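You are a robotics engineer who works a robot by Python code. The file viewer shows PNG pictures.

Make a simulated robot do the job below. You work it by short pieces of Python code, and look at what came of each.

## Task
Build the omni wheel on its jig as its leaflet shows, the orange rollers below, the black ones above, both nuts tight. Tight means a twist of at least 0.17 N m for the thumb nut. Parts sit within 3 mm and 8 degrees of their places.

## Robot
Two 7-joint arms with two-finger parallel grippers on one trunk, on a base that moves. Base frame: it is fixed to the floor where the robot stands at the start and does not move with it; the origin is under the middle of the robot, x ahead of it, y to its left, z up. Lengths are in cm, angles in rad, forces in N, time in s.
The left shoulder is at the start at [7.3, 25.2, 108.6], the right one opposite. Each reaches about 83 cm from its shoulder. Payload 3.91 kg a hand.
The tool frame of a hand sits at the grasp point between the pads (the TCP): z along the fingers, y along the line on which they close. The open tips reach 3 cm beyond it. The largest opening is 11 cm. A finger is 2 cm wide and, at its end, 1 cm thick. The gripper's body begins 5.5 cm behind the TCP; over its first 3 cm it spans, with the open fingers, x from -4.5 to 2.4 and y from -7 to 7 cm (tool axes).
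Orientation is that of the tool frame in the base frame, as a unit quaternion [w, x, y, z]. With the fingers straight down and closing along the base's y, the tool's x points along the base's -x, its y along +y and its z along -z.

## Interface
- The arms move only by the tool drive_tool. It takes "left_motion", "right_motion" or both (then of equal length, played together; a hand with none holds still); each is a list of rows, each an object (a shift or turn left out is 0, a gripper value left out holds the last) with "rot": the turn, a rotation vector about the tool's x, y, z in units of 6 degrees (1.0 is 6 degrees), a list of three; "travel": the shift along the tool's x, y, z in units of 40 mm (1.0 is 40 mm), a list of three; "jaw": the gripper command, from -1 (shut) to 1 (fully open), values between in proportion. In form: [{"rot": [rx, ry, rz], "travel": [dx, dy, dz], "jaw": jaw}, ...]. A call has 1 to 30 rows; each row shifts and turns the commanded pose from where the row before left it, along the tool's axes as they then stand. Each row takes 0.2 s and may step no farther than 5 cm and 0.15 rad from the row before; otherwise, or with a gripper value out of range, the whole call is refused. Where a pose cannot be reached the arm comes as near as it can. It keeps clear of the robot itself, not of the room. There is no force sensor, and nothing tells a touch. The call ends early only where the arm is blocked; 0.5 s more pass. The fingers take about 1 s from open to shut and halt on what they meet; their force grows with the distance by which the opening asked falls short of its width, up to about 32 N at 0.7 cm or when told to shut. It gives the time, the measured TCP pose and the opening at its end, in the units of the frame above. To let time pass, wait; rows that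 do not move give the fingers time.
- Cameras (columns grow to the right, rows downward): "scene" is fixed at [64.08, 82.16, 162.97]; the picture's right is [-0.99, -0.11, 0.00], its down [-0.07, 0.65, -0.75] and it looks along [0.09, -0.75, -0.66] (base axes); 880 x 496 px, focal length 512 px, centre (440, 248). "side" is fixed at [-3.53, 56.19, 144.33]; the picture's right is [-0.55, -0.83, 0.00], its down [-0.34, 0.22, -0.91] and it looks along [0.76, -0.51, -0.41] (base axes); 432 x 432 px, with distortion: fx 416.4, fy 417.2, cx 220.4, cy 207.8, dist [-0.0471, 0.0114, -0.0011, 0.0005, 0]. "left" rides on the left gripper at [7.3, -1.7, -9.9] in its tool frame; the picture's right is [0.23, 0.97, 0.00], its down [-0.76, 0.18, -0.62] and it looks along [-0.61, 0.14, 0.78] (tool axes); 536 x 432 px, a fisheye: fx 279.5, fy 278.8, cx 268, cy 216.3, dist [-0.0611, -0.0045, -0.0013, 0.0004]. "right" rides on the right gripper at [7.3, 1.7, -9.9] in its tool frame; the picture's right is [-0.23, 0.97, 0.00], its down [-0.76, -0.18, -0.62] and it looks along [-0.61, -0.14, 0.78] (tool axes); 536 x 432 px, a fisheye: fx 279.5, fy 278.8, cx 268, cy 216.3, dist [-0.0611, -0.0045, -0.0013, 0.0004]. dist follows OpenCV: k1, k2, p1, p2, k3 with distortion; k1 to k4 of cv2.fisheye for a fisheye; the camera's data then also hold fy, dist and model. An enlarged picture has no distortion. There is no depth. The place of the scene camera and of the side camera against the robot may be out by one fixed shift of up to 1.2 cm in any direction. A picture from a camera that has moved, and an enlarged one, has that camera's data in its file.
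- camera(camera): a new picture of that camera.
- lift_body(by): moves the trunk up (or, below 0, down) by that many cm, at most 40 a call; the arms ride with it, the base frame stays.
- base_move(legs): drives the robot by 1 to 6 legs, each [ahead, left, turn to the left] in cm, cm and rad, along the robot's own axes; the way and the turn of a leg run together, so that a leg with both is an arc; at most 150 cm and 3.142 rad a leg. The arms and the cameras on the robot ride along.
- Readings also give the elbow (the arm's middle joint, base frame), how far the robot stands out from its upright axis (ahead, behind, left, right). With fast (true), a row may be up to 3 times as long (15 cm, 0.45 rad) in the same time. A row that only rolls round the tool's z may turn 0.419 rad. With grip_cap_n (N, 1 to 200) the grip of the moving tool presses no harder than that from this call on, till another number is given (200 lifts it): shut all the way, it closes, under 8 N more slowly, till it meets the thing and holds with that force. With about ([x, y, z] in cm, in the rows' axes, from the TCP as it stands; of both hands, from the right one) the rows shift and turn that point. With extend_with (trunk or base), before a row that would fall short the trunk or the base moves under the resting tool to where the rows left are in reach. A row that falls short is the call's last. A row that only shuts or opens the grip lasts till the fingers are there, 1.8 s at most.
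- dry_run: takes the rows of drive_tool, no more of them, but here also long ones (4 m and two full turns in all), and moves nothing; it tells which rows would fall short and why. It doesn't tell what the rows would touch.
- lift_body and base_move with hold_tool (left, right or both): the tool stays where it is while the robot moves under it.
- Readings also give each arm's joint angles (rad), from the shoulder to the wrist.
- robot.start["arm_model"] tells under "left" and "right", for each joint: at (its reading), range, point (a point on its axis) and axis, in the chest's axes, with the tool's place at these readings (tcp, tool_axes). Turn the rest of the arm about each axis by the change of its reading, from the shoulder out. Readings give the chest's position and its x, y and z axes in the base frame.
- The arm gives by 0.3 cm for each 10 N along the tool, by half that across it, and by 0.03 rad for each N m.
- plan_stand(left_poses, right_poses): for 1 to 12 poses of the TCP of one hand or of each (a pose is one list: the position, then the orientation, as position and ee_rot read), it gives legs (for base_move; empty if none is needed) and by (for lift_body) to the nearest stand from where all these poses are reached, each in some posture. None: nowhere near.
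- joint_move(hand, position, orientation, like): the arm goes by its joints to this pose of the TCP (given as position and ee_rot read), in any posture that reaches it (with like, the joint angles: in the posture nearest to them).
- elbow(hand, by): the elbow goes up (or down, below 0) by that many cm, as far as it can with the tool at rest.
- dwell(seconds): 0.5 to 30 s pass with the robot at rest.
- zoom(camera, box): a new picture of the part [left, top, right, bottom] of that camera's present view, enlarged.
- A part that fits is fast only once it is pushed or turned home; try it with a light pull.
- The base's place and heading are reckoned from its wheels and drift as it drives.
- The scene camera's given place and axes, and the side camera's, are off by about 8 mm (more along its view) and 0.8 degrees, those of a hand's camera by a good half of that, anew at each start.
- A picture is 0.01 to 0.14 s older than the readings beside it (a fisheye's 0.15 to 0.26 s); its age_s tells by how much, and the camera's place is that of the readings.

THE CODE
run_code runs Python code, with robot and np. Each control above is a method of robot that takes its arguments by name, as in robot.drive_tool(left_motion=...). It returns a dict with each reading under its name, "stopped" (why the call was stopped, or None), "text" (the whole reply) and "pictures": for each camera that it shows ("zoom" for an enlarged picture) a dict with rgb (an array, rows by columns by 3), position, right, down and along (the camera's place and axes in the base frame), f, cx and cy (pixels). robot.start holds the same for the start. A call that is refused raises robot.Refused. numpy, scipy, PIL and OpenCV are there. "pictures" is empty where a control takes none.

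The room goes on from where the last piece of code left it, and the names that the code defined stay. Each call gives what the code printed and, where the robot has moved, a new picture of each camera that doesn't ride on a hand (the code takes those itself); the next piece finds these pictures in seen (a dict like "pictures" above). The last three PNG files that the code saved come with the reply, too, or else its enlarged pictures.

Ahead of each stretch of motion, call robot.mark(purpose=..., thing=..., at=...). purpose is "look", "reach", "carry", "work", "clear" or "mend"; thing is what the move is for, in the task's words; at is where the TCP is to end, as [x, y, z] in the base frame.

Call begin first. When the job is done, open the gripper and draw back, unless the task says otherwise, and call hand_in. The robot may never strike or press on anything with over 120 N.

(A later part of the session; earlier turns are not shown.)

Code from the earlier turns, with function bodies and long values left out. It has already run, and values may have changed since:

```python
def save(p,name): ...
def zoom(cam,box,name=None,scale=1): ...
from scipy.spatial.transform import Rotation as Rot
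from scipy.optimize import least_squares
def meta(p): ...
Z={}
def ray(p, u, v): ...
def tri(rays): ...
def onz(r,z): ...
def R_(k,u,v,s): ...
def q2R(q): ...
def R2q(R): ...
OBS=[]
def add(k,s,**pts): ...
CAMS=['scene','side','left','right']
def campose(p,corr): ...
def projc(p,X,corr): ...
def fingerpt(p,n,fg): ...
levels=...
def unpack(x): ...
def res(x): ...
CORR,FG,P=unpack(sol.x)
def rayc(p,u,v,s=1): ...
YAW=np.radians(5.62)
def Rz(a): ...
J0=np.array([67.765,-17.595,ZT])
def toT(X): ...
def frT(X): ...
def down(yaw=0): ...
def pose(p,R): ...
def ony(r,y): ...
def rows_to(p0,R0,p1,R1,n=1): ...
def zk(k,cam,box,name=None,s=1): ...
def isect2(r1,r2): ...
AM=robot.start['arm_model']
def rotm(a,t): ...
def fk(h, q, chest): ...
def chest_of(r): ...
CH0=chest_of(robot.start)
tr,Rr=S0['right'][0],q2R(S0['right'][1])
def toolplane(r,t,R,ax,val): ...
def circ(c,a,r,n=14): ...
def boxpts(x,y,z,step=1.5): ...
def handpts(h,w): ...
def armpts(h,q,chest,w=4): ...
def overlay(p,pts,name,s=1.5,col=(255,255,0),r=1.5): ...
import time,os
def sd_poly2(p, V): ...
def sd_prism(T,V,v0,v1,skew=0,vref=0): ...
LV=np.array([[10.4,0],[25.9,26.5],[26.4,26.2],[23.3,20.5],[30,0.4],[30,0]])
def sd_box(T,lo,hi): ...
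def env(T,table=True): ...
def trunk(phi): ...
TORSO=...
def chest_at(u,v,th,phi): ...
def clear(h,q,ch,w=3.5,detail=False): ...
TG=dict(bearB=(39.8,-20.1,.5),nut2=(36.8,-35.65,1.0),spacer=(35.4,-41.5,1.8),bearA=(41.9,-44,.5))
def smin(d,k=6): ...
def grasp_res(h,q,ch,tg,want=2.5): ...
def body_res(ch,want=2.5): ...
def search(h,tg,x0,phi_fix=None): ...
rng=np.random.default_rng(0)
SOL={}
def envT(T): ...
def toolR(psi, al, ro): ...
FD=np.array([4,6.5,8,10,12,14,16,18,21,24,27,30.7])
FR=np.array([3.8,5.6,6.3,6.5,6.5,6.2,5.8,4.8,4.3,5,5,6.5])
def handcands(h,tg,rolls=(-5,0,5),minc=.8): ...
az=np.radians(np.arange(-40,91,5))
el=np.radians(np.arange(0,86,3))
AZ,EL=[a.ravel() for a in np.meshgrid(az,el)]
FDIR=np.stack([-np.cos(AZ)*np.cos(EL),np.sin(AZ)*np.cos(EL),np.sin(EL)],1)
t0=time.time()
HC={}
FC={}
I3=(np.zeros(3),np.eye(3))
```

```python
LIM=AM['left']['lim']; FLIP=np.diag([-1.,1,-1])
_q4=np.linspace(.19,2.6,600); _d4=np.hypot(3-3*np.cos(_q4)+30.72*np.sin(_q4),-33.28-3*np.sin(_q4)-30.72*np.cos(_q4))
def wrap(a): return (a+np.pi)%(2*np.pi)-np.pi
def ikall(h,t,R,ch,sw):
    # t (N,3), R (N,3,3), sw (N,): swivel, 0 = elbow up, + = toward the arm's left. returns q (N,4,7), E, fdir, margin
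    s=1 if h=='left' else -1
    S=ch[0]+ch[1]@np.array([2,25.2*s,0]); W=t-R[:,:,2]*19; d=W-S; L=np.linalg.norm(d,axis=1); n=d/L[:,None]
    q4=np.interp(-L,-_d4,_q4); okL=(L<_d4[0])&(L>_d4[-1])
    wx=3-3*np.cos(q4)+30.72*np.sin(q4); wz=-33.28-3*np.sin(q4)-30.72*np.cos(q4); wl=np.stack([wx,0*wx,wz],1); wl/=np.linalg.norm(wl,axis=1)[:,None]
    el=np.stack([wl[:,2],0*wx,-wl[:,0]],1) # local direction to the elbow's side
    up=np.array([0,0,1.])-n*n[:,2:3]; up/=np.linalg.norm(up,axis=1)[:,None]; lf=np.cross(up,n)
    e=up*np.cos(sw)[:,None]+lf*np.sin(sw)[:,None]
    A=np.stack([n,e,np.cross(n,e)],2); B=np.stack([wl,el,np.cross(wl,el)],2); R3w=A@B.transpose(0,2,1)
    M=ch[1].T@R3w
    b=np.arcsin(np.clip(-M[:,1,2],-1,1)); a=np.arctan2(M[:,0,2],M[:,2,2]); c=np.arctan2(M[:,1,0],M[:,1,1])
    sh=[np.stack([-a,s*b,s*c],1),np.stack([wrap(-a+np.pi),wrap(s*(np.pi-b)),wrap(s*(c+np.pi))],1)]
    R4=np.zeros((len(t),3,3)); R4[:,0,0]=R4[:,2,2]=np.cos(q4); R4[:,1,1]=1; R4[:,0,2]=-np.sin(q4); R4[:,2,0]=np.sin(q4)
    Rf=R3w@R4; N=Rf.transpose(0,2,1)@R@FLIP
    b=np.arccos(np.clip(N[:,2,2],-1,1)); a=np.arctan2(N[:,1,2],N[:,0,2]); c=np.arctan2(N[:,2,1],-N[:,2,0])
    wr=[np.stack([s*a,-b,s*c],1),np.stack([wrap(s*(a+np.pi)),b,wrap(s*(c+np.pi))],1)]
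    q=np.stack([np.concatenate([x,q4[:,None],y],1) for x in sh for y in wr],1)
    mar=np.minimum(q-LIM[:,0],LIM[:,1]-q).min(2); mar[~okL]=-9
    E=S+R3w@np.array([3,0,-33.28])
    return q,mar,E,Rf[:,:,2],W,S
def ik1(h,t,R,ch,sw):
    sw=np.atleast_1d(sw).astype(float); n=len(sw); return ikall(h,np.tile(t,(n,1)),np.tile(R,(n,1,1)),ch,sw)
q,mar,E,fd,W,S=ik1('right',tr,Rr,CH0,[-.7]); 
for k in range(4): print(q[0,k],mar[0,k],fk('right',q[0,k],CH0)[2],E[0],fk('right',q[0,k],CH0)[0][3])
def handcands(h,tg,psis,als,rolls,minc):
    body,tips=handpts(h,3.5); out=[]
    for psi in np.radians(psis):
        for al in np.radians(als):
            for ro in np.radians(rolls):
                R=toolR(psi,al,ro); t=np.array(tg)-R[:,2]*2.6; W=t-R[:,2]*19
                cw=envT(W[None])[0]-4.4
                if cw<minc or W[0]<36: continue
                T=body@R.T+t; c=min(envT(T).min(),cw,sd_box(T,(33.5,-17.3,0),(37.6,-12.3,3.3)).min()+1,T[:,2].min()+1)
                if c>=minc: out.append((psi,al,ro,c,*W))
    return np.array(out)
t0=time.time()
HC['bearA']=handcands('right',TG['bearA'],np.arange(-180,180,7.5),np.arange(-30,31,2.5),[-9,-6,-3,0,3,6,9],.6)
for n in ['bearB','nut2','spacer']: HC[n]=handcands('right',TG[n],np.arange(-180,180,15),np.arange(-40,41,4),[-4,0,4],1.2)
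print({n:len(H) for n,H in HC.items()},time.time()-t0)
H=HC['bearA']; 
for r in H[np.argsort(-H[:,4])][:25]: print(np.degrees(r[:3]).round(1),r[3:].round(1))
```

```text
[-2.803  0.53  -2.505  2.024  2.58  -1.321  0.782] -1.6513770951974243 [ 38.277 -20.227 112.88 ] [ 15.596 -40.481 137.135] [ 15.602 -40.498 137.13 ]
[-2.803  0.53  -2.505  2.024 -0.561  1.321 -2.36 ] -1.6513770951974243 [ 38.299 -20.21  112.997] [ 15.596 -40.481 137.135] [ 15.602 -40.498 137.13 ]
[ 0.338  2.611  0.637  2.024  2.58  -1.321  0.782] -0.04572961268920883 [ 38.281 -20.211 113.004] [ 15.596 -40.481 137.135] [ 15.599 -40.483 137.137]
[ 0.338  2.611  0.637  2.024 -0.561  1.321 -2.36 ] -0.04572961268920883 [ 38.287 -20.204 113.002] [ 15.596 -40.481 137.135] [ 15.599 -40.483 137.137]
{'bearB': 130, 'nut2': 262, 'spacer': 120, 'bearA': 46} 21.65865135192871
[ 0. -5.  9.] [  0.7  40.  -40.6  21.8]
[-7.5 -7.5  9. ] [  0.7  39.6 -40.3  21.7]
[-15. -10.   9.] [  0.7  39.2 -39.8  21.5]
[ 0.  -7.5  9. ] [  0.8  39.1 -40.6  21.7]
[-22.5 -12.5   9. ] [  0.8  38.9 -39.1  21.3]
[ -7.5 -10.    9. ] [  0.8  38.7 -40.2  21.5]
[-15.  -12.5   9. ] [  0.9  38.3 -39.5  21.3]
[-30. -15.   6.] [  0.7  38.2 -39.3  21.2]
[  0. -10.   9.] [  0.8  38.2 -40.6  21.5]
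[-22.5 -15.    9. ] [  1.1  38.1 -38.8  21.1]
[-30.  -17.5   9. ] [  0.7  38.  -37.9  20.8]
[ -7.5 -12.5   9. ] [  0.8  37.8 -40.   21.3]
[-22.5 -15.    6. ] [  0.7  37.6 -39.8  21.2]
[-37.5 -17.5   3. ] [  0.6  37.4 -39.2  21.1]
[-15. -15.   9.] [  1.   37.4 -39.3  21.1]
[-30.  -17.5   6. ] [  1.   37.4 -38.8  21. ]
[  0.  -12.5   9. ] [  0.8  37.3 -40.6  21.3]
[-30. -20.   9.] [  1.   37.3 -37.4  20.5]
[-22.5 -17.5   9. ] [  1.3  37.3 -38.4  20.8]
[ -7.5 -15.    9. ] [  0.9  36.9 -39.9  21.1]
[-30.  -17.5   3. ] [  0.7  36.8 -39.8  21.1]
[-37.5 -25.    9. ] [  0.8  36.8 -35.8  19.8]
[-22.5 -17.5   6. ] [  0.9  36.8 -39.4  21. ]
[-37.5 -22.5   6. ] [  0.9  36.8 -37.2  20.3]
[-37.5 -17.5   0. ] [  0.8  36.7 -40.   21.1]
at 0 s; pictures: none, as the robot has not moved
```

```python
SW=np.radians(np.arange(-100,101,5))
RY=Rz(YAW)
def prep(n):
    H=HC[n]; R=np.array([RY@toolR(*r[:3]) for r in H]); t=frT(np.array(TG[n]))-R[:,:,2]*2.6
    return np.repeat(t,len(SW),0),np.repeat(R,len(SW),0),np.tile(SW,len(H)),np.repeat(H[:,3],len(SW)),np.repeat(np.arange(len(H)),len(SW))
PR={n:prep(n) for n in TG}
def best(h,ch,n,minmar=.08,full=False):
    t,R,sw,c,idx=PR[n]; q,mar,E,fd,W,S=ikall(h,t,R,ch,sw); m=mar.max(1); ok=np.where(m>=minmar)[0]
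    if len(ok)==0: return (-9,None)
    pts=toT(W[ok,None,:]+fd[ok,None,:]*FD[None,:,None]); cf=(envT(pts)-FR).min(1)
    up=toT(S+(E[ok]-S)[:,None,:]*np.array([.5,.7,.85])[None,:,None]); cf=np.minimum(cf,(envT(up)-5.5).min(1))
    sc=np.minimum(cf,c[ok]+(.7 if n=='bearA' else 0))
    if full: return ok,sc,cf,q,mar,idx,sw
    i=sc.argmax(); k=ok[i]
    return sc[i],dict(hand=np.degrees(HC[n][idx[k],:3]).round(1),c=round(c[k],1),cf=round(cf[i],1),sw=round(np.degrees(sw[k])),q=q[k,mar[k].argmax()].round(2))
TORSO=np.vstack([boxpts((-17,12.2),(-17.5,17.5),(-34,12),2),boxpts((12,15),(-2,2),(-12,-2),2),boxpts((-6,8),(-14,14),(12,42),5),boxpts((-7,9),(-31,31),(-7,7),4),boxpts((-7,7),(-20,20),(-46,-34),4)])
def bodyclear(ch):
    T=toT(TORSO@ch[1].T+ch[0])
    return min(sd_box(T,(-9.7,-47.4,-3.5),(45.5,126,0)).min(),sd_box(T,(-7.5,-47.4,-12),(45.5,126,0)).min(),sd_box(T,(-5.3,-5.3,0),(5.3,5.3,8.3)).min(),sd_box(T,(-6,-36,0),(6,-10,2.4)).min()),(T[:,1]+49.3).min()
def maxu(v,th,phi,want=2):
    lo,hi=-45,-10
    for _ in range(9):
        m=(lo+hi)/2
        if bodyclear(chest_at(m,v,th,phi))[0]>=want: lo=m
        else: hi=m
    return lo
t0=time.time(); RES=[]
for h,ths in(('right',[0,15,30,45,60,75,90]),('left',[-30,-45,-60,-75,-90,-105])):
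    for th in ths:
        for ph in(8,15,22,30.7):
            for v in(-22,-15,-8,0):
                u=maxu(v,np.radians(th),np.radians(ph)); ch=chest_at(u,v,np.radians(th),np.radians(ph)); wc=bodyclear(ch)[1]
                if wc<2: continue
                a=best(h,ch,'bearA')[0]
                if a<-1.5: RES.append((h,th,ph,v,u,wc,a,-9,-9,-9)); continue
                RES.append((h,th,ph,v,u,wc,a,*[best(h,ch,n)[0] for n in('spacer','nut2','bearB')]))
print(time.time()-t0)
for r in sorted(RES,key=lambda r:-min(r[6:]))[:25]: print(r[0],np.round(r[1:],1))
```

```text
66.93407917022705
right [ 45.    8.  -15.  -27.5   7.5   1.8   2.5   3.    2.4]
right [ 45.    8.   -8.  -27.5  14.5   1.8   2.5   3.    2.4]
right [ 45.   15.  -15.  -27.4   5.7   1.8   2.5   3.    2.4]
right [ 45.   15.   -8.  -27.4  12.7   1.8   2.5   3.    2.4]
right [ 45.   22.   -8.  -26.7  11.3   1.8   2.5   2.8   2.3]
right [ 45.   22.    0.  -26.7  19.3   1.8   2.5   2.8   2.4]
right [ 60.    8.  -15.  -30.2   7.9   1.8   2.5   3.    2.4]
right [ 60.    8.   -8.  -30.2  14.9   1.8   2.5   3.    2.4]
right [ 60.   15.  -15.  -29.1   5.7   1.8   2.5   3.1   2.4]
right [ 60.   15.   -8.  -29.1  12.7   1.8   2.5   3.    2.5]
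right [ 60.   22.  -15.  -28.7   4.    1.8   2.5   3.    2.4]
right [ 60.   22.   -8.  -28.7  11.    1.8   2.5   3.    2.4]
right [ 60.   22.    0.  -28.7  19.    1.8   2.5   2.9   2.4]
right [ 75.    8.  -22.  -31.7   3.1   1.8   2.5   3.1   2.4]
right [ 75.    8.  -15.  -31.7  10.1   1.8   2.5   3.    2.4]
right [ 75.   15.  -15.  -30.8   7.6   1.8   2.5   3.    2.4]
right [ 75.   22.  -15.  -30.4   5.8   1.8   2.5   2.9   2.4]
right [ 75.   22.   -8.  -30.4  12.8   1.8   2.5   2.8   2.4]
right [ 90.    8.  -22.  -31.7   6.9   1.8   2.5   3.    2.4]
left [-60.   22.  -15.  -28.7   4.1   1.8   2.5   2.9   2.4]
left [-75.    8.  -22.  -31.7   8.4   1.8   2.5   3.    2.4]
left [-75.   15.  -22.  -30.8   3.5   1.8   2.5   3.    2.4]
left [-75.   15.  -15.  -30.8  10.5   1.8   2.5   3.    2.4]
left [-75.   22.  -15.  -30.4   4.8   1.8   2.5   3.    2.4]
left [-90.    8.  -22.  -31.7  11.6   1.8   2.5   3.    2.4]
at 0 s; pictures: none, as the robot has not moved
```

```python
t0=time.time()
for th in(20,35,50,60):
    for ph in(5,12,20):
        for want in(2.5,4.5):
            v=-11
            u=maxu(v,np.radians(th),np.radians(ph),want); ch=chest_at(u,v,np.radians(th),np.radians(ph))
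            b=[best('right',ch,n,.15) for n in('bearA','spacer','nut2','bearB')]
            print(th,ph,want,round(u,1),'S',toT(ch[0]+ch[1]@[2,-25.2,0]).round(1),[round(x[0],1) for x in b],b[0][1])
print(time.time()-t0)
```

```text
20 5 2.5 -22.9 S [-11.7 -33.8  40.8] [np.float64(0.9), np.float64(1.4), np.float64(1.2), np.float64(1.2)] {'hand': array([ 0., -5.,  9.]), 'c': np.float64(0.7), 'cf': np.float64(0.9), 'sw': 45, 'q': array([ 1.75,  0.07,  2.4 ,  1.24, -2.11, -0.66, -0.68])}
20 5 4.5 -24.8 S [-13.7 -33.8  40.8] [np.float64(0.0), np.float64(0.6), np.float64(0.4), np.float64(0.2)] {'hand': array([ 0., -5.,  9.]), 'c': np.float64(0.7), 'cf': np.float64(0.0), 'sw': 45, 'q': array([ 1.72,  0.1 ,  2.4 ,  1.12, -2.19, -0.71, -0.58])}
20 12 2.5 -20.7 S [ -8.6 -33.4  38.3] [np.float64(1.4), np.float64(2.1), np.float64(1.9), np.float64(2.0)] {'hand': array([ 0., -5.,  9.]), 'c': np.float64(0.7), 'cf': np.float64(1.9), 'sw': 45, 'q': array([ 1.96,  0.02,  2.39,  1.45, -2.  , -0.63, -0.84])}
20 12 4.5 -25.4 S [-13.2 -33.4  38.3] [np.float64(0.1), np.float64(0.6), np.float64(0.5), np.float64(0.3)] {'hand': array([ 0., -5.,  9.]), 'c': np.float64(0.7), 'cf': np.float64(0.1), 'sw': 45, 'q': array([ 1.9 ,  0.09,  2.38,  1.2 , -2.18, -0.72, -0.62])}
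20 20 2.5 -21.8 S [ -8.3 -32.9  33.4] [np.float64(1.4), np.float64(2.0), np.float64(1.7), np.float64(1.5)] {'hand': array([ 0., -5.,  9.]), 'c': np.float64(0.7), 'cf': np.float64(1.7), 'sw': 40, 'q': array([ 2.25,  0.03,  2.41,  1.53, -2.15, -0.63, -0.8 ])}
20 20 4.5 -24.1 S [-10.7 -32.9  33.4] [np.float64(0.9), np.float64(1.4), np.float64(1.0), np.float64(1.0)] {'hand': array([ 0., -5.,  9.]), 'c': np.float64(0.7), 'cf': np.float64(0.9), 'sw': 40, 'q': array([ 2.22,  0.06,  2.41,  1.41, -2.23, -0.67, -0.7 ])}
35 5 2.5 -27.0 S [-10.3 -30.1  40.8] [np.float64(1.4), np.float64(2.2), np.float64(1.7), np.float64(1.3)] {'hand': array([ 0., -5.,  9.]), 'c': np.float64(0.7), 'cf': np.float64(1.5), 'sw': 45, 'q': array([ 1.77,  0.39,  2.37,  1.28, -2.07, -0.64, -0.8 ])}
35 5 4.5 -29.0 S [-12.3 -30.1  40.8] [np.float64(0.7), np.float64(1.3), np.float64(1.1), np.float64(0.9)] {'hand': array([ 0., -5.,  9.]), 'c': np.float64(0.7), 'cf': np.float64(0.7), 'sw': 45, 'q': array([ 1.73,  0.42,  2.38,  1.17, -2.14, -0.69, -0.7 ])}
35 12 2.5 -24.3 S [ -6.8 -29.5  38.3] [np.float64(1.8), np.float64(2.5), np.float64(2.9), np.float64(2.3)] {'hand': array([-22.5, -15. ,   9. ]), 'c': np.float64(1.1), 'cf': np.float64(1.9), 'sw': 0, 'q': array([-0.81,  2.41, -0.39,  1.6 ,  2.18, -0.25,  1.13])}
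35 12 4.5 -28.7 S [-11.1 -29.5  38.3] [np.float64(1.4), np.float64(2.1), np.float64(2.0), np.float64(1.6)] {'hand': array([ 0., -5.,  9.]), 'c': np.float64(0.7), 'cf': np.float64(1.6), 'sw': -5, 'q': array([-0.9 ,  2.32, -0.26,  1.28,  2.69, -0.51,  0.14])}
35 20 2.5 -25.4 S [ -6.7 -28.7  33.4] [np.float64(1.6), np.float64(2.4), np.float64(2.5), np.float64(2.0)] {'hand': array([-15. , -12.5,   9. ]), 'c': np.float64(0.9), 'cf': np.float64(1.7), 'sw': 30, 'q': array([ 2.39,  0.4 ,  2.38,  1.65, -2.18, -0.37, -0.66])}
35 20 4.5 -27.6 S [ -8.9 -28.7  33.4] [np.float64(1.5), np.float64(2.3), np.float64(2.1), np.float64(2.0)] {'hand': array([ 0. , -7.5,  9. ]), 'c': np.float64(0.8), 'cf': np.float64(1.5), 'sw': 30, 'q': array([ 2.36,  0.45,  2.39,  1.5 , -2.32, -0.5 , -0.79])}
50 5 2.5 -30.2 S [ -9.1 -25.1  40.8] [np.float64(1.5), np.float64(2.4), np.float64(2.5), np.float64(2.3)] {'hand': array([ 0. , -7.5,  9. ]), 'c': np.float64(0.8), 'cf': np.float64(1.6), 'sw': -5, 'q': array([-0.78,  2.  , -0.57,  1.33,  2.63, -0.38,  0.13])}
50 5 4.5 -32.1 S [-11.1 -25.1  40.8] [np.float64(1.4), np.float64(2.2), np.float64(2.1), np.float64(1.5)] {'hand': array([ 0., -5.,  9.]), 'c': np.float64(0.7), 'cf': np.float64(1.4), 'sw': 40, 'q': array([ 1.8 ,  0.81,  2.38,  1.17, -2.23, -0.64, -0.76])}
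50 12 2.5 -28.0 S [ -6.3 -24.3  38.3] [np.float64(1.8), np.float64(2.5), np.float64(3.0), np.float64(2.4)] {'hand': array([-22.5, -15. ,   9. ]), 'c': np.float64(1.1), 'cf': np.float64(1.9), 'sw': 5, 'q': array([-0.61,  2.15, -0.76,  1.56, -0.58,  0.19, -2.44])}
50 12 4.5 -30.8 S [ -9.1 -24.3  38.3] [np.float64(1.5), np.float64(2.4), np.float64(2.5), np.float64(2.2)] {'hand': array([ 0. , -7.5,  9. ]), 'c': np.float64(0.8), 'cf': np.float64(1.8), 'sw': 10, 'q': array([-0.74,  2.15, -0.72,  1.36,  0.13,  0.38,  2.78])}
50 20 2.5 -28.0 S [ -5.5 -23.3  33.4] [np.float64(1.8), np.float64(2.5), np.float64(2.9), np.float64(2.4)] {'hand': array([-22.5, -15. ,   9. ]), 'c': np.float64(1.1), 'cf': np.float64(1.9), 'sw': 20, 'q': array([ 2.64,  0.8 ,  2.2 ,  1.65, -2.53, -0.24, -0.38])}
50 20 4.5 -30.2 S [ -7.6 -23.3  33.4] [np.float64(1.5), np.float64(2.4), np.float64(2.5), np.float64(2.1)] {'hand': array([ 0. , -7.5,  9. ]), 'c': np.float64(0.8), 'cf': np.float64(1.7), 'sw': 10, 'q': array([-0.38,  2.22, -0.92,  1.49,  0.15,  0.39,  2.71])}
60 5 2.5 -31.6 S [ -8.4 -21.2  40.8] [np.float64(1.6), np.float64(2.5), np.float64(2.7), np.float64(2.4)] {'hand': array([-15. , -12.5,   9. ]), 'c': np.float64(0.9), 'cf': np.float64(1.7), 'sw': 20, 'q': array([2.26, 1.14, 2.25, 1.35, 0.54, 0.3 , 2.71])}
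60 5 4.5 -33.6 S [-10.4 -21.2  40.8] [np.float64(1.4), np.float64(2.3), np.float64(2.2), np.float64(2.1)] {'hand': array([ 0., -5.,  9.]), 'c': np.float64(0.7), 'cf': np.float64(1.7), 'sw': 10, 'q': array([2.34, 1.26, 2.32, 1.13, 0.08, 0.51, 2.78])}
60 12 2.5 -30.0 S [ -6.3 -20.3  38.3] [np.float64(1.8), np.float64(2.5), np.float64(3.0), np.float64(2.4)] {'hand': array([-22.5, -15. ,   9. ]), 'c': np.float64(1.1), 'cf': np.float64(2.0), 'sw': 20, 'q': array([ 2.54,  1.08,  2.1 ,  1.5 , -2.52, -0.23, -0.41])}
60 12 4.5 -31.9 S [ -8.2 -20.3  38.3] [np.float64(1.6), np.float64(2.4), np.float64(2.6), np.float64(2.3)] {'hand': array([-15. , -12.5,   9. ]), 'c': np.float64(0.9), 'cf': np.float64(1.6), 'sw': 25, 'q': array([ 2.41,  1.08,  2.14,  1.38, -2.4 , -0.36, -0.6 ])}
60 20 2.5 -29.3 S [ -4.9 -19.2  33.4] [np.float64(1.8), np.float64(2.5), np.float64(3.0), np.float64(2.4)] {'hand': array([-22.5, -15. ,   9. ]), 'c': np.float64(1.1), 'cf': np.float64(1.9), 'sw': 20, 'q': array([-0.27,  2.15, -1.25,  1.61, -2.49, -0.26, -0.49])}
60 20 4.5 -31.3 S [ -6.9 -19.2  33.4] [np.float64(1.6), np.float64(2.4), np.float64(2.5), np.float64(2.2)] {'hand': array([-15. , -12.5,   9. ]), 'c': np.float64(0.9), 'cf': np.float64(1.6), 'sw': 30, 'q': array([-0.49,  2.16, -1.19,  1.5 , -2.23, -0.44, -0.77])}
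12.618951559066772
at 0 s; pictures: none, as the robot has not moved
```

```python
LOG=[]
def st(r):
    global S
    S=r; LOG.append({k:v for k,v in r.items() if k!='pictures'}); return r
robot.mark(purpose='reach',thing='thumb nut behind the leaflet',at=[107.9,-49.5,88.7])
r=st(robot.lift_body(by=12)); print(r['text'])
ch=chest_of(r); print('bow',np.degrees(np.arcsin(ch[1][0,2])))
```

```text
clock: 2.0
left_position: [54.08, 19.54, 116.64]
left_ee_rot: [0.0, -0.001, 1.0, -0.001]
left_width: 10.99
left_joint angles: [1.871, 0.513, -1.129, 1.414, 1.499, -2.007, 0.887]
left_elbow: [33.72, 39.08, 122.81]
right_position: [38.41, -19.97, 124.71]
right_ee_rot: [0.0, 0.0, 1.0, -0.001]
right_width: 11.0
right_joint angles: [-0.15, 2.515, 0.853, 1.929, -0.75, 1.422, -2.238]
right_elbow: [17.68, -42.83, 146.34]
trunk travel left (down, up): [-47.0, 4.4]
robot x, y, heading: [-0.17, 0.01, -0.002]
stands out: [59.3, 28.0, 47.2, 50.6]
chest position: [1.76, 0.0, 122.21]
chest axes: [[0.9557, 0.0, -0.2944], [0.0, 1.0, 0.0], [0.2944, 0.0, 0.9557]]
bow 17.121562241362064
at 2 s; pictures: scene, side
```

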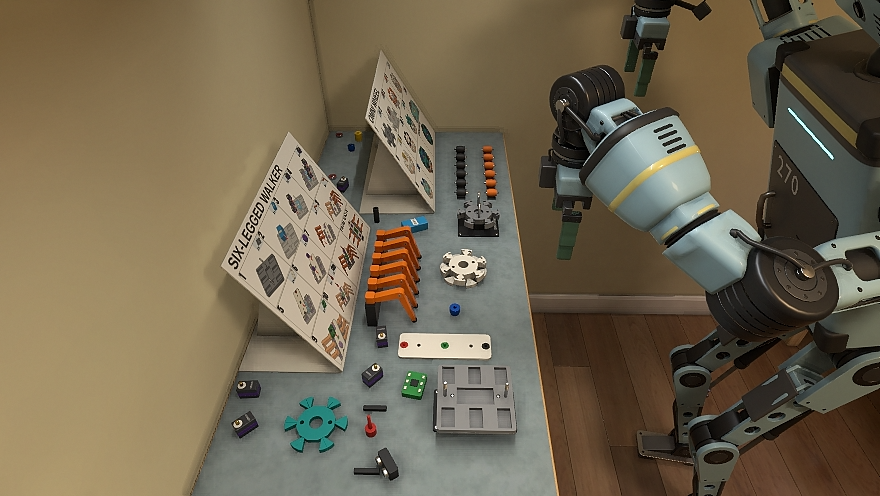

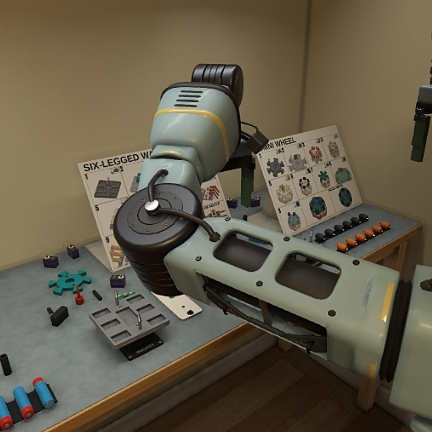

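```python
CH1=chest_of(S)
zk('t1','scene',[620,0,880,420])
def edges_box(x,y,z,n=14):
    L=[]
    for i,(a,b) in enumerate((x,y,z)):
        o=[j for j in range(3) if j!=i]; B=(x,y,z)
        for p in B[o[0]]:
            for q in B[o[1]]:
                Pn=np.zeros((n,3)); Pn[:,i]=np.linspace(a,b,n); Pn[:,o[0]]=p; Pn[:,o[1]]=q; L.append(Pn)
    return np.vstack(L)
overlay('t1',[edges_box((-17,12.2),(-17.5,17.5),(-34,12),25)@CH1[1].T+CH1[0],edges_box((-7,7),(-20,20),(-46,-34))@CH1[1].T+CH1[0]],'a.png',1.6)
zk('t2','right',[120,0,420,200],'b.png',2)
print({k:S[k] for k in S if k not in('text','pictures')})
def chest_at2(u,v,th,loc=None):
    c,R=loc or CHL; Rb=Rz(YAW+th); b=frT([u,v,0]); b[2]=0
    return b+Rb@c,Rb@R
CHL=(CH1[0]-np.array([-0.17,0.01,0]),CH1[1])
for th in(45,52,60):
    for v in(-8,-12,-15):
        for u in(-28,-30,-32):
            ch=chest_at2(u,v,np.radians(th)); bc=bodyclear(ch)
            if not 2.2<bc[0]<5.5: continue
            b=[best('right',ch,n,.2) for n in('bearA','spacer','nut2','bearB')]
            print(th,u,v,np.round(bc,1),'S',toT(ch[0]+ch[1]@[2,-25.2,0]).round(1),np.round([x[0] for x in b],1))
```

```text
{'stopped': None, 'clock': 2.0, 'left_position': [54.08, 19.54, 116.64], 'left_ee_rot': [0.0, -0.001, 1.0, -0.001], 'left_width': 10.99, 'left_joint angles': [1.871, 0.513, -1.129, 1.414, 1.499, -2.007, 0.887], 'left_elbow': [33.72, 39.08, 122.81], 'right_position': [38.41, -19.97, 124.71], 'right_ee_rot': [0.0, 0.0, 1.0, -0.001], 'right_width': 11.0, 'right_joint angles': [-0.15, 2.515, 0.853, 1.929, -0.75, 1.422, -2.238], 'right_elbow': [17.68, -42.83, 146.34], 'trunk travel left (down, up)': [-47.0, 4.4], 'robot x, y, heading': [-0.17, 0.01, -0.002], 'stands out': [59.3, 28.0, 47.2, 50.6], 'chest position': [1.76, 0.0, 122.21],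 'chest axes': [[0.9557, 0.0, -0.2944], [0.0, 1.0, 0.0], [0.2944, 0.0, 0.9557]]}
45 -28 -8 [ 3.5 11.7] S [ -7.5 -23.1  36.5] [1.6 2.4 2.7 2.2]
45 -30 -8 [ 5.5 11.7] S [ -9.5 -23.1  36.5] [1.5 2.3 2.2 2. ]
45 -28 -12 [3.5 7.7] S [ -7.5 -27.1  36.5] [1.6 2.4 2.6 2.2]
45 -30 -12 [5.5 7.7] S [ -9.5 -27.1  36.5] [1.5 2.3 2.2 2. ]
45 -28 -15 [3.5 4.7] S [ -7.5 -30.1  36.5] [1.6 2.4 2.6 2.2]
45 -30 -15 [5.5 4.7] S [ -9.5 -30.1  36.5] [1.5 2.3 2.2 2. ]
52 -28 -8 [ 2.5 11.4] S [ -5.8 -20.5  36.5] [1.8 2.5 3.  2.4]
52 -30 -8 [ 4.4 11.4] S [ -7.8 -20.5  36.5] [1.6 2.4 2.6 2.2]
52 -28 -12 [2.5 7.4] S [ -5.8 -24.5  36.5] [1.8 2.5 3.  2.4]
52 -30 -12 [4.4 7.4] S [ -7.8 -24.5  36.5] [1.6 2.4 2.6 2.2]
52 -28 -15 [2.5 4.4] S [ -5.8 -27.5  36.5] [1.8 2.5 3.  2.4]
52 -30 -15 [4.4 4.4] S [ -7.8 -27.5  36.5] [1.6 2.4 2.6 2.2]
60 -30 -8 [ 3.5 11.5] S [ -6.2 -17.3  36.5] [1.8 2.5 3.  2.4]
60 -32 -8 [ 5.4 11.5] S [ -8.2 -17.3  36.5] [1.5 2.4 2.5 2.2]
60 -30 -12 [3.5 7.5] S [ -6.2 -21.3  36.5] [1.8 2.5 3.  2.4]
60 -32 -12 [5.4 7.5] S [ -8.2 -21.3  36.5] [1.5 2.4 2.5 2.2]
60 -30 -15 [3.5 4.5] S [ -6.2 -24.3  36.5] [1.8 2.5 3.  2.4]
60 -32 -15 [5.4 4.5] S [ -8.2 -24.3  36.5] [1.6 2.4 2.5 2.2]
at 2 s; pictures: a.png, b.png
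```

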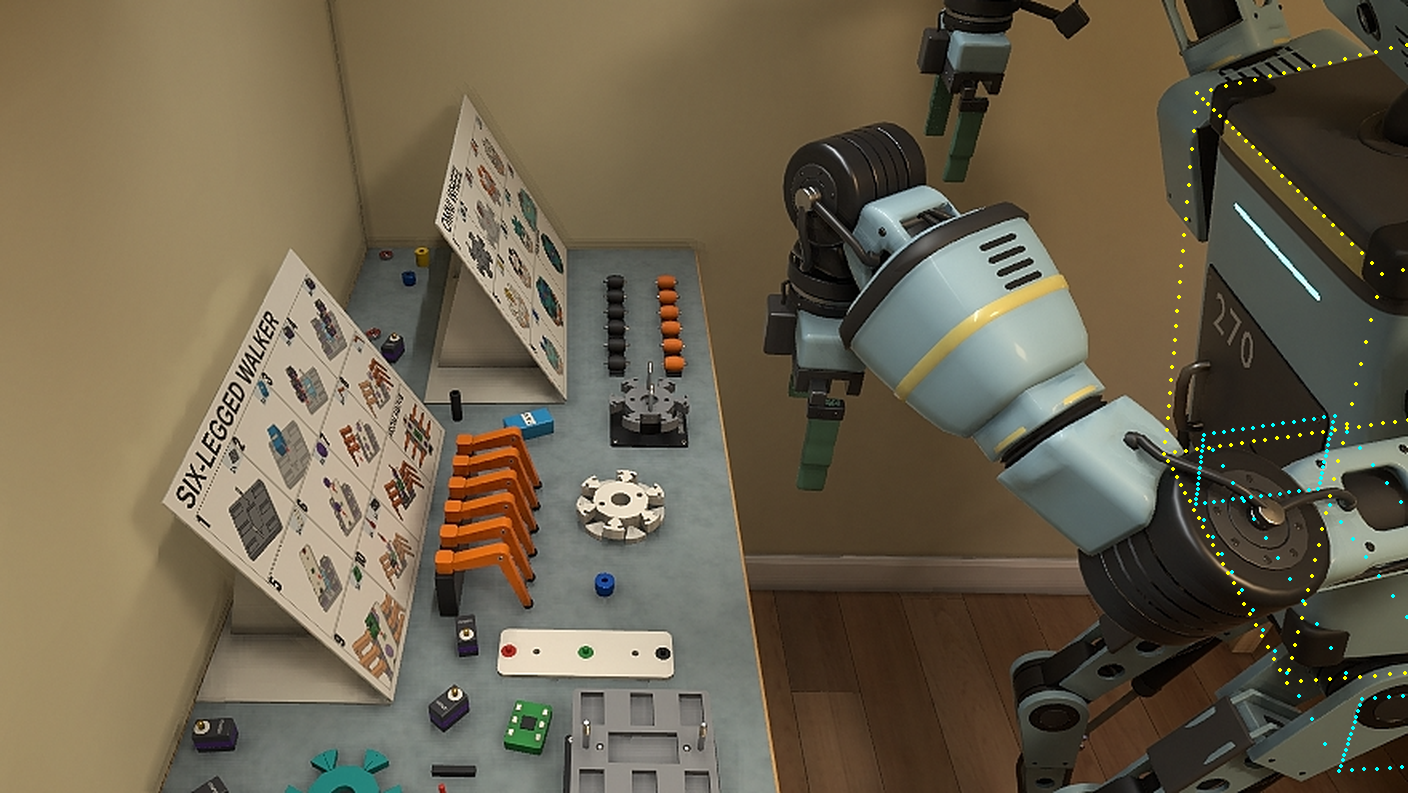

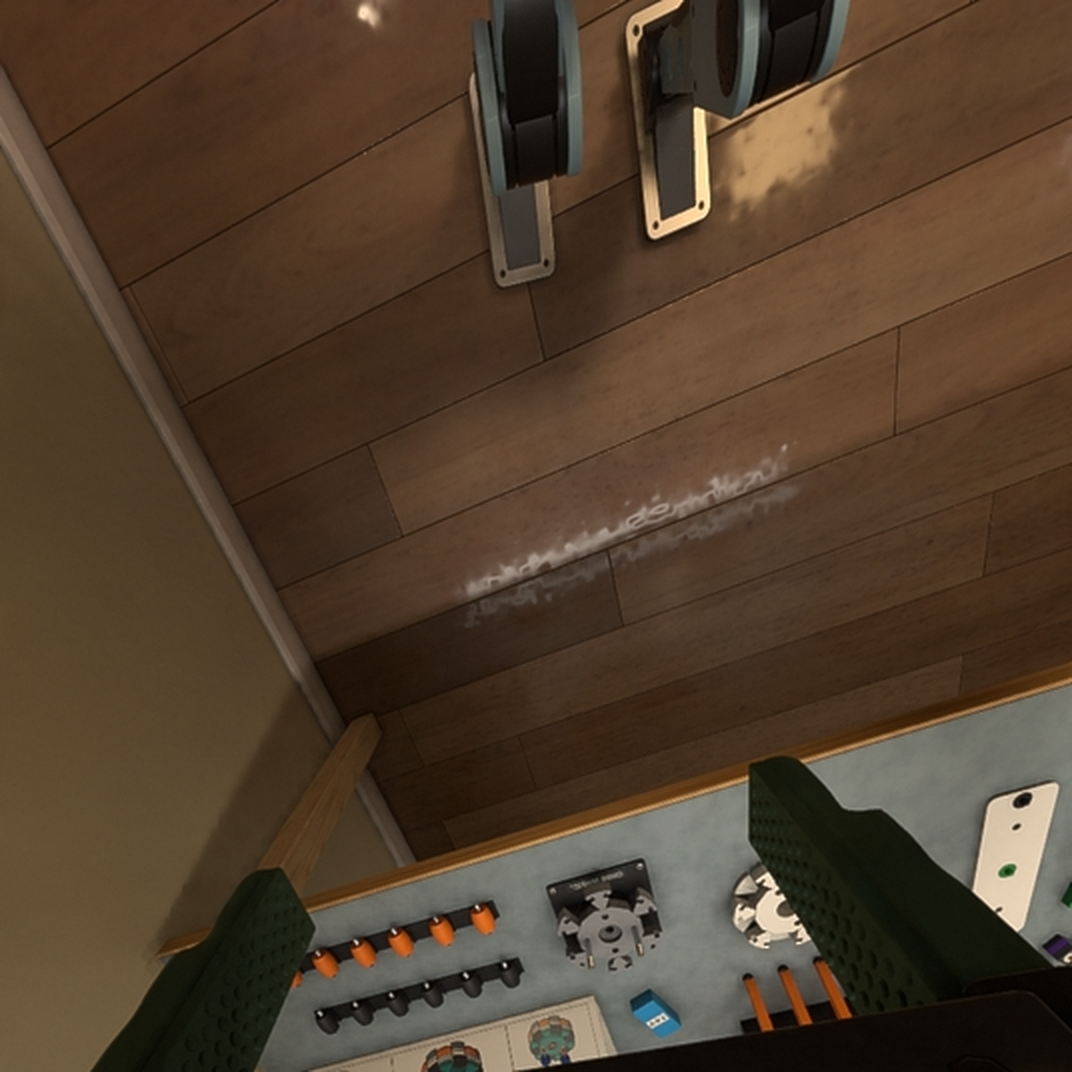

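```python
from scipy.ndimage import map_coordinates, gaussian_filter
def rawpic(cam):
    p=robot.camera(camera=cam)['pictures'][cam]; p['cam']=cam; return p
def proj_raw(p,X):
    o,C=campose(p,CORR); q=(np.asarray(X,float).reshape(-1,3)-o)@C
    if p.get('model')=='fisheye':
        rr=np.hypot(q[:,0],q[:,1]); th=np.arctan2(rr,q[:,2]); k=p['dist']; td=th*(1+k[0]*th**2+k[1]*th**4+k[2]*th**6+k[3]*th**8)
        x,y=q[:,0]/rr*td,q[:,1]/rr*td
    else:
        x,y=q[:,0]/q[:,2],q[:,1]/q[:,2]
        if 'dist' in p:
            k=p['dist']; r2=x*x+y*y; f=1+k[0]*r2+k[1]*r2*r2; x,y=x*f+2*k[2]*x*y+k[3]*(r2+2*x*x),y*f+k[2]*(r2+2*y*y)+2*k[3]*x*y
    return np.stack([p['cx']+p['f']*x,p['cy']+p.get('fy',p['f'])*y],1)
RAW={}
def look(cam,X,rad,name=None,s=2,minhalf=None):
    # enlarged picture round the 3D point X (reading frame)
    if cam not in RAW or RAW[cam][0]!=S['clock']: RAW[cam]=(S['clock'],rawpic(cam))
    p=RAW[cam][1]; H,W=p['rgb'].shape[:2]; X=np.asarray(X,float)
    o,C=campose(p,CORR); n=(X-o)/np.linalg.norm(X-o)
    uv=proj_raw(p,circ(X,n,rad,16)); c=(uv.min(0)+uv.max(0))/2; hw=max((uv.max(0)-uv.min(0)).max()/2,minhalf or {'scene':30,'side':30}.get(cam,40))
    box=[max(0,c[0]-hw),max(0,c[1]-hw),min(W,c[0]+hw),min(H,c[1]+hw)]
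    if box[2]-box[0]<10 or box[3]-box[1]<10: return None
    z=zoom(cam,[int(round(b)) for b in box],name,s); z['cam']=cam
    z['tool']={h:(np.array(S[h+'_position']),q2R(S[h+'_ee_rot'])) for h in('left','right')}; z['w']={h:S[h+'_width'] for h in('left','right')}; z['clock']=S['clock']
    return z
def imgf(p,sig=.8):
    key='_f%.1f'%sig
    if key not in p: p[key]=gaussian_filter(np.sqrt(p['rgb'].astype(float)+4),(sig,sig,0))
    return p[key]
def edge_search(p,uv,nrm,rng,sig=.8):
    # strongest colour step along each normal; gives offset and strength
    im=imgf(p,sig); ts=np.arange(-rng-1,rng+1.01,.5); pts=uv[:,None,:]+nrm[:,None,:]*ts[None,:,None]
    tg=np.stack([-nrm[:,1],nrm[:,0]],1); prof=0
    for o in(-1,0,1):
        pp=pts+tg[:,None,:]*o
        prof=prof+np.stack([map_coordinates(im[...,c],[pp[...,1]-.5,pp[...,0]-.5],order=1,mode='nearest') for c in range(3)],-1)/3
    g=np.linalg.norm(prof[:,2:]-prof[:,:-2],axis=2); t=ts[1:-1]
    return t,g
def fit_circle(p,c,r,rng=8,n=48,ang=None,nz=(0,0,1)):
    # image position of the centre of a level circle; also the fitted radius
    a=np.linspace(0,2*np.pi,n,endpoint=False) if ang is None else ang
    e=np.stack([np.cos(a),np.sin(a),0*a],1); sh=np.zeros(2); c=np.asarray(c,float)
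    def geo(r):
        uv=projc(p,c+r*e,CORR); uv2=projc(p,c+r*e+.01*np.stack([-e[:,1],e[:,0],0*a],1),CORR); tg=uv2-uv; nr=np.stack([tg[:,1],-tg[:,0]],1); nr/=np.linalg.norm(nr,axis=1)[:,None]
        dr=((projc(p,c+(r+.01)*e,CORR)-uv)*nr).sum(1)/.01; return uv,nr,dr
    uv,nr,dr=geo(r)
    t,g=edge_search(p,uv,nr,rng*1.5); g=np.minimum(g,np.percentile(g.max(1),50))
    G=np.arange(-rng,rng+.1,1.); bs=-1
    for dx in G:
        off=(dx*nr[:,0])[None,:]+G[:,None]*nr[:,1][None,:]; ii=np.clip(np.round((off-t[0])*2).astype(int),0,len(t)-1)
        sc=g[np.arange(len(a))[None,:],ii].sum(1)
        if sc.max()>bs: bs=sc.max(); sh=np.array([dx,G[sc.argmax()]])
    for it,rg in enumerate((3,2,1.5)):
        uv,nr,dr=geo(r); t,g=edge_search(p,uv+sh,nr,rg); k=np.clip(g.argmax(1),1,len(t)-2); ar=np.arange(len(a))
        y0,y1,y2=g[ar,k-1],g[ar,k],g[ar,k+1]; off=t[k]+.5*np.clip(.5*(y0-y2)/(y0-2*y1+y2-1e-9),-1,1); w=np.minimum(y1/np.median(y1),1)
        A=np.c_[nr,dr]; x=np.zeros(3)
        for _ in range(5):
            ww=w/(1+((off-A@x)/.5)**2); x=np.linalg.solve(A.T@(A*ww[:,None])+np.diag([1e-3,1e-3,1]),A.T@(off*ww))
        sh+=x[:2]; r+=x[2]
    return projc(p,c,CORR)+sh,r,float(np.median(np.abs(off-A@x))),float(np.median(y1))
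FE=dict(holeN=.33,holeF=.33,ctr=1.14,whN=.35,whF=.35,wc=1.13,thN=.35,thF=.35,tc=1.14,dblk=.79,dgrn=.79,dred=.79,dhN=.35,dhF=.35,scrNL=.27,scrNR=.27,scrFL=.27,wsR=.27,wsL=.27)
OBS2=[]
for k,n,u,v in OBS:
    if n in FE and not (k=='sc_jig' and n=='ctr' and False):
        uv,r,e,g=fit_circle(Z[k],P[n],FE[n],rng=3); print(k,n,(uv-[u,v]).round(1),round(r,3),round(e,2),round(g,2))
```

```text
sc_jig scrNL [ 0.3 -0.6] 0.278 0.21 2.4
sc_jig scrFL [0.3 0.3] 0.278 0.23 2.35
sc_jig holeN [ 0.5 -0.4] 0.329 0.05 3.43
sc_jig holeF [0.3 0.1] 0.329 0.11 3.82
sc_jig ctr [ 0.1 -0.4] 1.145 0.11 2.79
sd_jig scrNL [-0.2  0.4] 0.271 0.19 2.36
sd_jig scrNR [0.1 0. ] 0.288 0.13 2.53
sd_jig scrFL [-0.3 -0.1] 0.282 0.31 2.69
sd_jig holeN [0.1 0.1] 0.327 0.05 3.72
sd_jig ctr [-0.1 -0.1] 1.136 0.04 3.01
r_jig scrNL [ 0.5 -0.2] 0.278 0.1 2.42
r_jig scrNR [-0.1 -0.3] 0.279 0.12 2.45
r_jig holeN [-0.5  0.4] 0.328 0.07 3.2
r_jig holeF [0.1 0.3] 0.326 0.07 3.55
r_jig ctr [-0.5  0.2] 1.14 0.13 2.44
l_jig scrNL [0.3 0.4] 0.281 0.33 2.07
l_jig scrNR [ 0.7 -0.3] 0.291 0.25 2.19
l_jig scrFL [0.6 0.7] 0.328 0.48 2.08
l_jig holeN [0.4 0.1] 0.314 0.09 3.17
l_jig holeF [-0.6 -0.6] 0.305 0.07 3.55
l_jig ctr [2.  1.6] 1.116 0.07 2.45
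l_jig whN [-0.3  0.3] 0.323 0.04 4.04
l_mid dblk [-0.   0.1] 0.787 0.05 4.57
l_mid dhN [ 0.1 -0.2] 0.351 0.03 3.84
l_mid dgrn [0.1 0.4] 0.786 0.05 3.63
l_mid dhF [0.1 0.2] 0.345 0.05 3.8
l_mid dred [0.  0.4] 0.779 0.04 3.99
sc_mid dred [-0.3  0.4] 0.791 0.05 4.53
sc_mid dhF [-0.2 -0.1] 0.358 0.03 4.73
sc_mid dgrn [-0.4  0. ] 0.793 0.07 4.17
sc_mid dhN [-0.2  0.1] 0.357 0.06 4.61
sc_mid dblk [-0.4 -0.4] 0.792 0.06 5.78
r_left dblk [-0.5  0.1] 0.767 0.05 5.4
r_left dhN [ 0. -0.] 0.321 0.03 4.53
r_left dgrn [-0.1 -0.4] 0.769 0.06 3.94
r_left wsR [0.1 0.2] 0.294 0.3 2.3
r_left wsL [ 0.1 -0.4] 0.286 0.36 2.38
r_left thN [-0.1 -0.7] 0.322 0.06 2.56
r_left thF [1.6 0.1] 0.326 0.05 2.5
r_left tc [0.1 0. ] 1.097 0.09 2.96
l_wk wsR [ 0.1 -0.1] 0.288 0.11 3.1
l_wk wsL [-0.  0.] 0.289 0.1 2.91
sc_teal thF [-0.2  0. ] 0.361 0.05 3.11
sc_teal thN [-0.2 -0.6] 0.361 0.07 3.12
sc_teal tc [-0.2 -0.2] 1.15 0.12 2.12
sd_teal thF [-0.3 -0.1] 0.344 0.06 2.86
sd_teal thN [ 0.  -0.1] 0.348 0.05 2.93
sd_teal tc [-0.2 -0.2] 1.14 0.1 2.34
sc_white whF [-0.1 -0.2] 0.355 0.05 4.54
sc_white whN [-0.5  0.1] 0.355 0.05 4.08
sc_white wc [-0.2 -0.2] 1.145 0.06 3.3
sd_white whF [-0.   0.1] 0.346 0.03 5.6
sd_white whN [-0.1  0.1] 0.35 0.04 5.13
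sd_white wc [-0.  -0.1] 1.142 0.03 4.6
l_f1 whN [-0.2  0.2] 0.349 0.04 3.58
at 2 s; pictures: none, as the robot has not moved
```

```python
# observations: (picture meta, name, u, v, sigma)
EP=0; EPT={0:np.zeros(3)}
def w2r(X,ep=None):
    e=EPT[EP if ep is None else ep]; return (np.asarray(X)-J0)@Rz(e[2]).T+J0+np.array([e[0],e[1],0])
def r2w(X,ep=None):
    e=EPT[EP if ep is None else ep]; return (np.asarray(X)-J0-np.array([e[0],e[1],0]))@Rz(e[2])+J0
def slim(p): return {k:v for k,v in p.items() if k!='rgb' and not k.startswith('_f')}
DATA=[]
for k,n,u,v in OBS:
    p=Z[k]; p['clock']=0.0; s=2.5 if n.startswith('F_') else .9
    if n in FE:
        (u,v),r,e,g=fit_circle(p,P[n],FE[n],rng=3); s=.3 if not n.startswith(('scr','ws')) else .5
    if k in('l_jig','r_left'): s*=2
    DATA.append((slim(p),n,u,v,s))
def grab(cam,feats,rng=8,show=None,rad=2.5,quiet=False):
    out=[]
    for n in feats:
        X=P[n] if cam in('scene','side') else w2r(P[n])
        p=look(cam,X,rad)
        if p is None: continue
        p['ep']=EP
        uv,r,e,g=fit_circle(p,X,FE[n],rng=rng); d=uv-projc(p,X,CORR)
        ok=abs(r-FE[n])<.03 and e<.3 and g>1.2
        if not quiet: print(cam,n,d.round(1),round(r,3),round(e,2),round(g,1),ok,round(p['f']))
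        if ok: out.append((slim(p),n,uv[0],uv[1],.35 if not n.startswith(('scr','ws')) else .6))
    return out
new=grab('right',['holeN','holeF','ctr','scrNL','scrNR','dblk','dgrn','dhN','wsR','wsL','thN','tc','wc','whN'])+grab('left',['holeN','holeF','ctr','scrNL','scrFL','dblk','dgrn','dred','dhN','dhF','wsR','wsL','wc','whN','whF','thN','thF','tc'])
```

```text
right holeN [-1.7  3.2] 0.33 0.07 3.2 True 1789
right holeF [-1.3  3.3] 0.328 0.05 3.5 True 1786
right ctr [-1.9  3.3] 1.141 0.09 2.2 True 1789
right scrNL [-0.7  3.8] 0.271 0.09 3.0 True 1706
right scrNR [-0.8  3. ] 0.273 0.1 2.7 True 1807
right dblk [-2.9  3.6] 0.777 0.08 5.1 True 814
right dgrn [-3.   3.3] 0.779 0.06 3.9 True 900
right dhN [-3.1  3.1] 0.337 0.02 4.5 True 848
right wsR [-7.9 -0.2] 0.466 0.35 2.3 False 539
right wsL [-5.2 -1.9] 0.002 0.04 2.8 False 272
right thN [-3.1  2.1] 0.317 0.07 3.0 False 681
right tc [-2.9  2. ] 1.113 0.07 2.7 True 688
right wc [-4.1  3.5] 1.132 0.09 2.9 True 1430
right whN [-4.2  4.1] 0.344 0.06 3.3 True 1442
left holeN [0.7 3.9] 0.313 0.06 3.3 True 513
left holeF [0.8 4.1] 0.309 0.05 3.3 True 601
left ctr [0.8 4.2] 1.116 0.09 2.7 True 560
left scrNL [1.2 4.4] 0.271 0.27 2.7 True 623
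left scrFL [1.4 4.4] 0.277 0.17 2.3 True 807
left dblk [-0.2  8.2] 0.788 0.05 4.1 True 1651
left dgrn [1.  8.7] 0.79 0.05 3.2 True 1786
left dred [0.9 7.6] 0.784 0.06 3.6 True 1819
left dhN [0.5 7.8] 0.353 0.03 3.1 True 1712
left dhF [0.7 7.8] 0.351 0.05 3.0 True 1816
left wsR [-0.7  6.8] 0.282 0.15 2.8 True 1482
left wsL [-1.1  6.1] 0.284 0.1 2.7 True 1364
left wc [0.4 6.6] 1.138 0.24 0.1 False 1198
left whN [0.3 6.7] 0.349 0.05 3.7 True 1126
left whF [5.7 5.3] 0.422 0.79 0.1 False 1277
left thN [1.  5.8] 0.344 0.11 2.5 True 1695
left thF [2.1 5.9] 0.341 0.08 2.5 True 1658
left tc [1.2 5.7] 1.138 0.1 1.8 True 1677
at 2 s; pictures: 107_zoom.png, 108_zoom.png, 109_zoom.png
```

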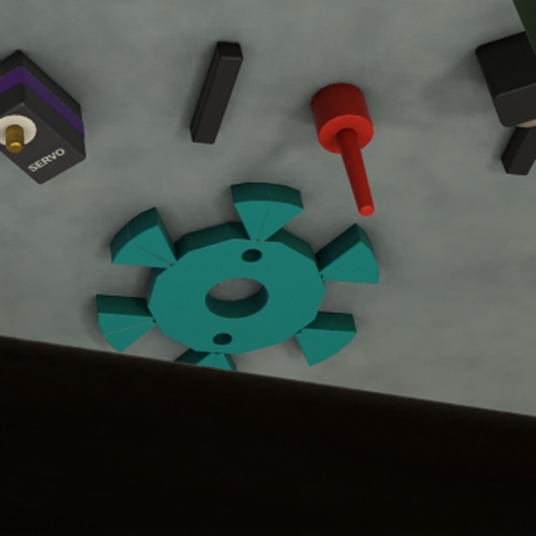

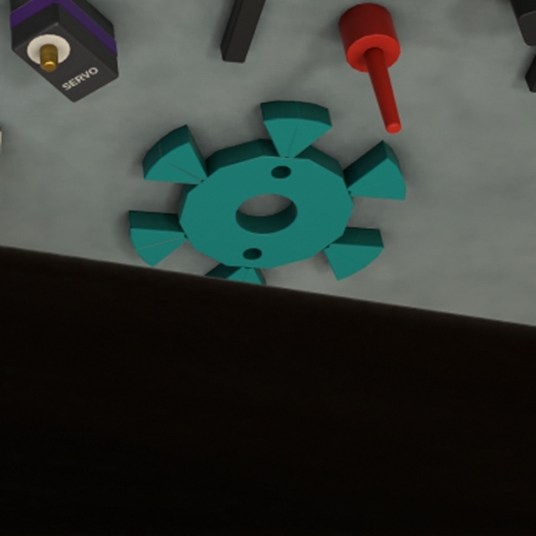

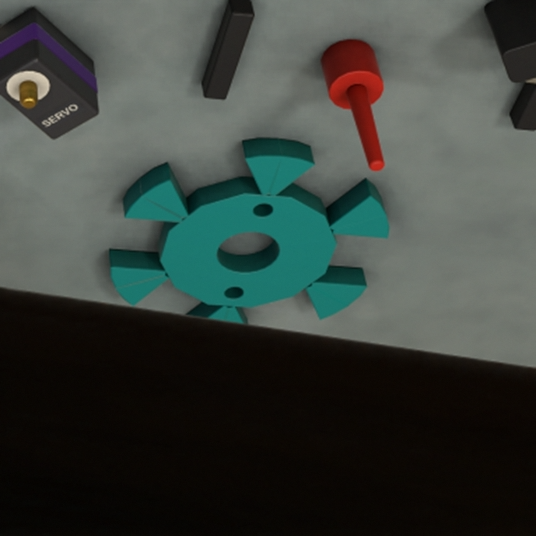

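```python
DATA+=new
for d in DATA: d[0].setdefault('ep',0)
def mount_of(p):
    t,R=p['tool'][p['cam']]; C=np.stack([p['right'],p['down'],p['along']],1); return (np.array(p['position'])-t)@R,R.T@C
for c in('left','right'):
    seen_=set()
    for d in DATA:
        if d[0]['cam']==c and d[0]['clock'] not in seen_: seen_.add(d[0]['clock']); o,C=mount_of(d[0]); print(c,o,C.round(4).tolist())
from scipy.sparse import lil_matrix
PN={}
def ba(verbose=True,sig_t=.04,sig_r=.0015):
    global CORR,FG,P,EPT,PN
    names=sorted({d[1] for d in DATA if not d[1].startswith('F_')}); eps=sorted({d[0]['ep'] for d in DATA}-{0})
    poses=sorted({(d[0]['cam'],d[0]['clock']) for d in DATA if d[0]['cam'] in('left','right')}|{(d[1].split('_')[1],d[0]['clock']) for d in DATA if d[1].startswith('F_')})
    N=len(DATA); ci=np.array([CAMS.index(d[0]['cam']) for d in DATA]); isF=np.array([d[1].startswith('F_') for d in DATA])
    pi=np.array([0 if f else names.index(d[1]) for d,f in zip(DATA,isF)]); ei=np.array([([0]+eps).index(d[0]['ep']) for d in DATA])
    ni=np.array([poses.index((d[1].split('_')[1] if f else d[0]['cam'],d[0]['clock'])) if (f or d[0]['cam'] in('left','right')) else 0 for d,f in zip(DATA,isF)])
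    O=np.array([d[0]['position'] for d in DATA],float); C=np.array([campose(d[0],{c:np.zeros(6) for c in CAMS})[1] for d in DATA])
    K=np.array([[d[0]['f'],d[0]['cx'],d[0]['cy']] for d in DATA]); UV=np.array([d[2:4] for d in DATA]); SG=np.array([d[4] for d in DATA]); hand=ci>=2
    TT=np.zeros((N,3)); TR=np.tile(np.eye(3),(N,1,1)); FS=np.zeros((N,3))
    for i,d in enumerate(DATA):
        if isF[i]:
            _,h,sx,sy=d[1].split('_'); TT[i],TR[i]=d[0]['tool'][h]; FS[i]=[1 if sx=='p' else -1,1 if sy=='p' else -1,d[0]['w'][h]]
        elif hand[i]: TT[i],TR[i]=d[0]['tool'][d[0]['cam']]
    a=27; b=a+3*len(names); c_=b+3*len(eps)
    lv=[[names.index(n) for n in L if n in names] for L in levels]
    def f(x):
        cr=x[:24].reshape(4,6); fg=x[24:27]; PP=x[a:b].reshape(-1,3); E=np.vstack([np.zeros(3),x[b:c_].reshape(-1,3)]); NN=x[c_:].reshape(-1,6)
        o=O+np.einsum('nij,nj->ni',C,cr[ci,:3]); Cc=C@Rot.from_rotvec(cr[:,3:]).as_matrix()[ci]
        e=E[ei]; Re=Rot.from_rotvec(np.c_[0*e[:,:2],e[:,2]]).as_matrix(); et=np.c_[e[:,:2],0*e[:,2]]; n=NN[ni]
        X=PP[pi].copy()
        Xr=np.einsum('nij,nj->ni',Re,X-J0)+J0+et; Xr=Xr-n[:,:3]-np.cross(n[:,3:],Xr-TT)
        X=np.where(hand[:,None],Xr,X)
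        loc=np.c_[FS[:,0]*fg[0],FS[:,1]*(FS[:,2]/2+fg[1]),np.full(N,fg[2])]; Xf=TT+np.einsum('nij,nj->ni',TR,loc)
        Xw=Xf+n[:,:3]+np.cross(n[:,3:],Xf-TT); Xw=np.einsum('nji,nj->ni',Re,Xw-J0-et)+J0
        X=np.where(isF[:,None],np.where(hand[:,None],Xf,Xw),X)
        q=np.einsum('nji,nj->ni',Cc,X-o); uv=K[:,1:]+K[:,:1]*q[:,:2]/q[:,2:]
        r=[((uv-UV)/SG[:,None]).ravel(),(cr/np.array([[.8]*3+[.01]*3]*2+[[.3]*3+[.006]*3]*2)).ravel(),(fg-[.95,.05,3.0])/[.1,.06,.1],(NN/([sig_t]*3+[sig_r]*3)).ravel(),(E[1:]/[3,3,.05]).ravel()]
        for L in lv:
            if len(L)>1: z=PP[L,2]; r.append((z-z.mean())/.015)
        return np.concatenate(r)
    x0=np.r_[np.concatenate([CORR[c] for c in CAMS]),FG,np.array([P[n] for n in names]).ravel(),np.array([EPT[e] for e in eps]).ravel(),np.array([PN.get(k,np.zeros(6)) for k in poses]).ravel()]
    s=least_squares(f,x0,loss='soft_l1',f_scale=2,x_scale='jac',max_nfev=25); x=s.x
    CORR={c:x[6*i:6*i+6] for i,c in enumerate(CAMS)}; FG=x[24:27]; P.update(zip(names,x[a:b].reshape(-1,3))); EPT.update(zip(eps,x[b:c_].reshape(-1,3))); PN=dict(zip(poses,x[c_:].reshape(-1,6)))
    r=f(x)[:2*N].reshape(-1,2); sd=np.sqrt(np.diag(np.linalg.pinv(s.jac.T@s.jac)))
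    if verbose:
        print('rms',r.std().round(2),'N',N)
        for i,c in enumerate(CAMS): print(c,CORR[c].round(4).tolist(),sd[6*i:6*i+6].round(4).tolist())
        print('FG',FG,sd[24:27],'EPT',EPT); print('ctr',P['ctr'])
        NN=np.array(list(PN.values())); print('pose noise rms',np.sqrt((NN**2).mean(0)).round(4).tolist())
        print('bad',[(d[0]['cam'],d[0]['clock'],d[1],e.round(1).tolist()) for d,e in zip(DATA,r) if np.hypot(*e)>3.5][:20])
ba()
print(PN)
```

```text
left [ 7.3  -1.74 -9.72] [[0.2279, -0.7619, -0.6063], [0.9737, 0.1787, 0.1415], [0.0005, -0.6225, 0.7826]]
left [ 7.294 -1.795 -9.996] [[0.227, -0.7616, -0.607], [0.9739, 0.1781, 0.1407], [0.0011, -0.6231, 0.7821]]
right [ 7.38  1.86 -9.76] [[-0.2258, -0.7617, -0.6073], [0.9742, -0.1767, -0.1405], [-0.0003, -0.6233, 0.782]]
right [ 7.28   1.65  -9.863] [[-0.2271, -0.7619, -0.6065], [0.9738, -0.178, -0.1411], [-0.0004, -0.6227, 0.7824]]
rms 0.36 N 165
scene [-1.2329, 0.0459, -0.9393, 0.0065, -0.0041, -0.0011] [0.1884, 0.1518, 0.1732, 0.0012, 0.0015, 0.0013]
side [-0.4033, -0.1951, 0.0509, 0.004, -0.0067, -0.0008] [0.1428, 0.165, 0.1245, 0.0015, 0.0015, 0.001]
left [-0.003, 0.1004, 0.0961, -0.0028, 0.0059, -0.0004] [0.0321, 0.0658, 0.1108, 0.0019, 0.0017, 0.0015]
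right [-0.0335, 0.177, 0.3162, -0.0017, 0.0119, 0.0072] [0.0307, 0.0644, 0.1111, 0.0017, 0.0016, 0.0015]
FG [0.965 0.145 2.998] [0.015 0.038 0.092] EPT {0: array([0., 0., 0.])}
ctr [ 67.767 -17.593  88.953]
pose noise rms [0.0393, 0.0244, 0.029, 0.0003, 0.0011, 0.0011]
bad []
{('left', 0.0): array([ 0.034,  0.017,  0.008, -0.   , -0.001,  0.   ]), ('left', 2.0): array([-0.036, -0.036, -0.041,  0.   ,  0.001, -0.   ]), ('right', 0.0): array([ 0.042,  0.026, -0.009, -0.   , -0.001, -0.001]), ('right', 2.0): array([-0.044, -0.011,  0.039,  0.001,  0.   ,  0.002])}
at 2 s; pictures: none, as the robot has not moved
```

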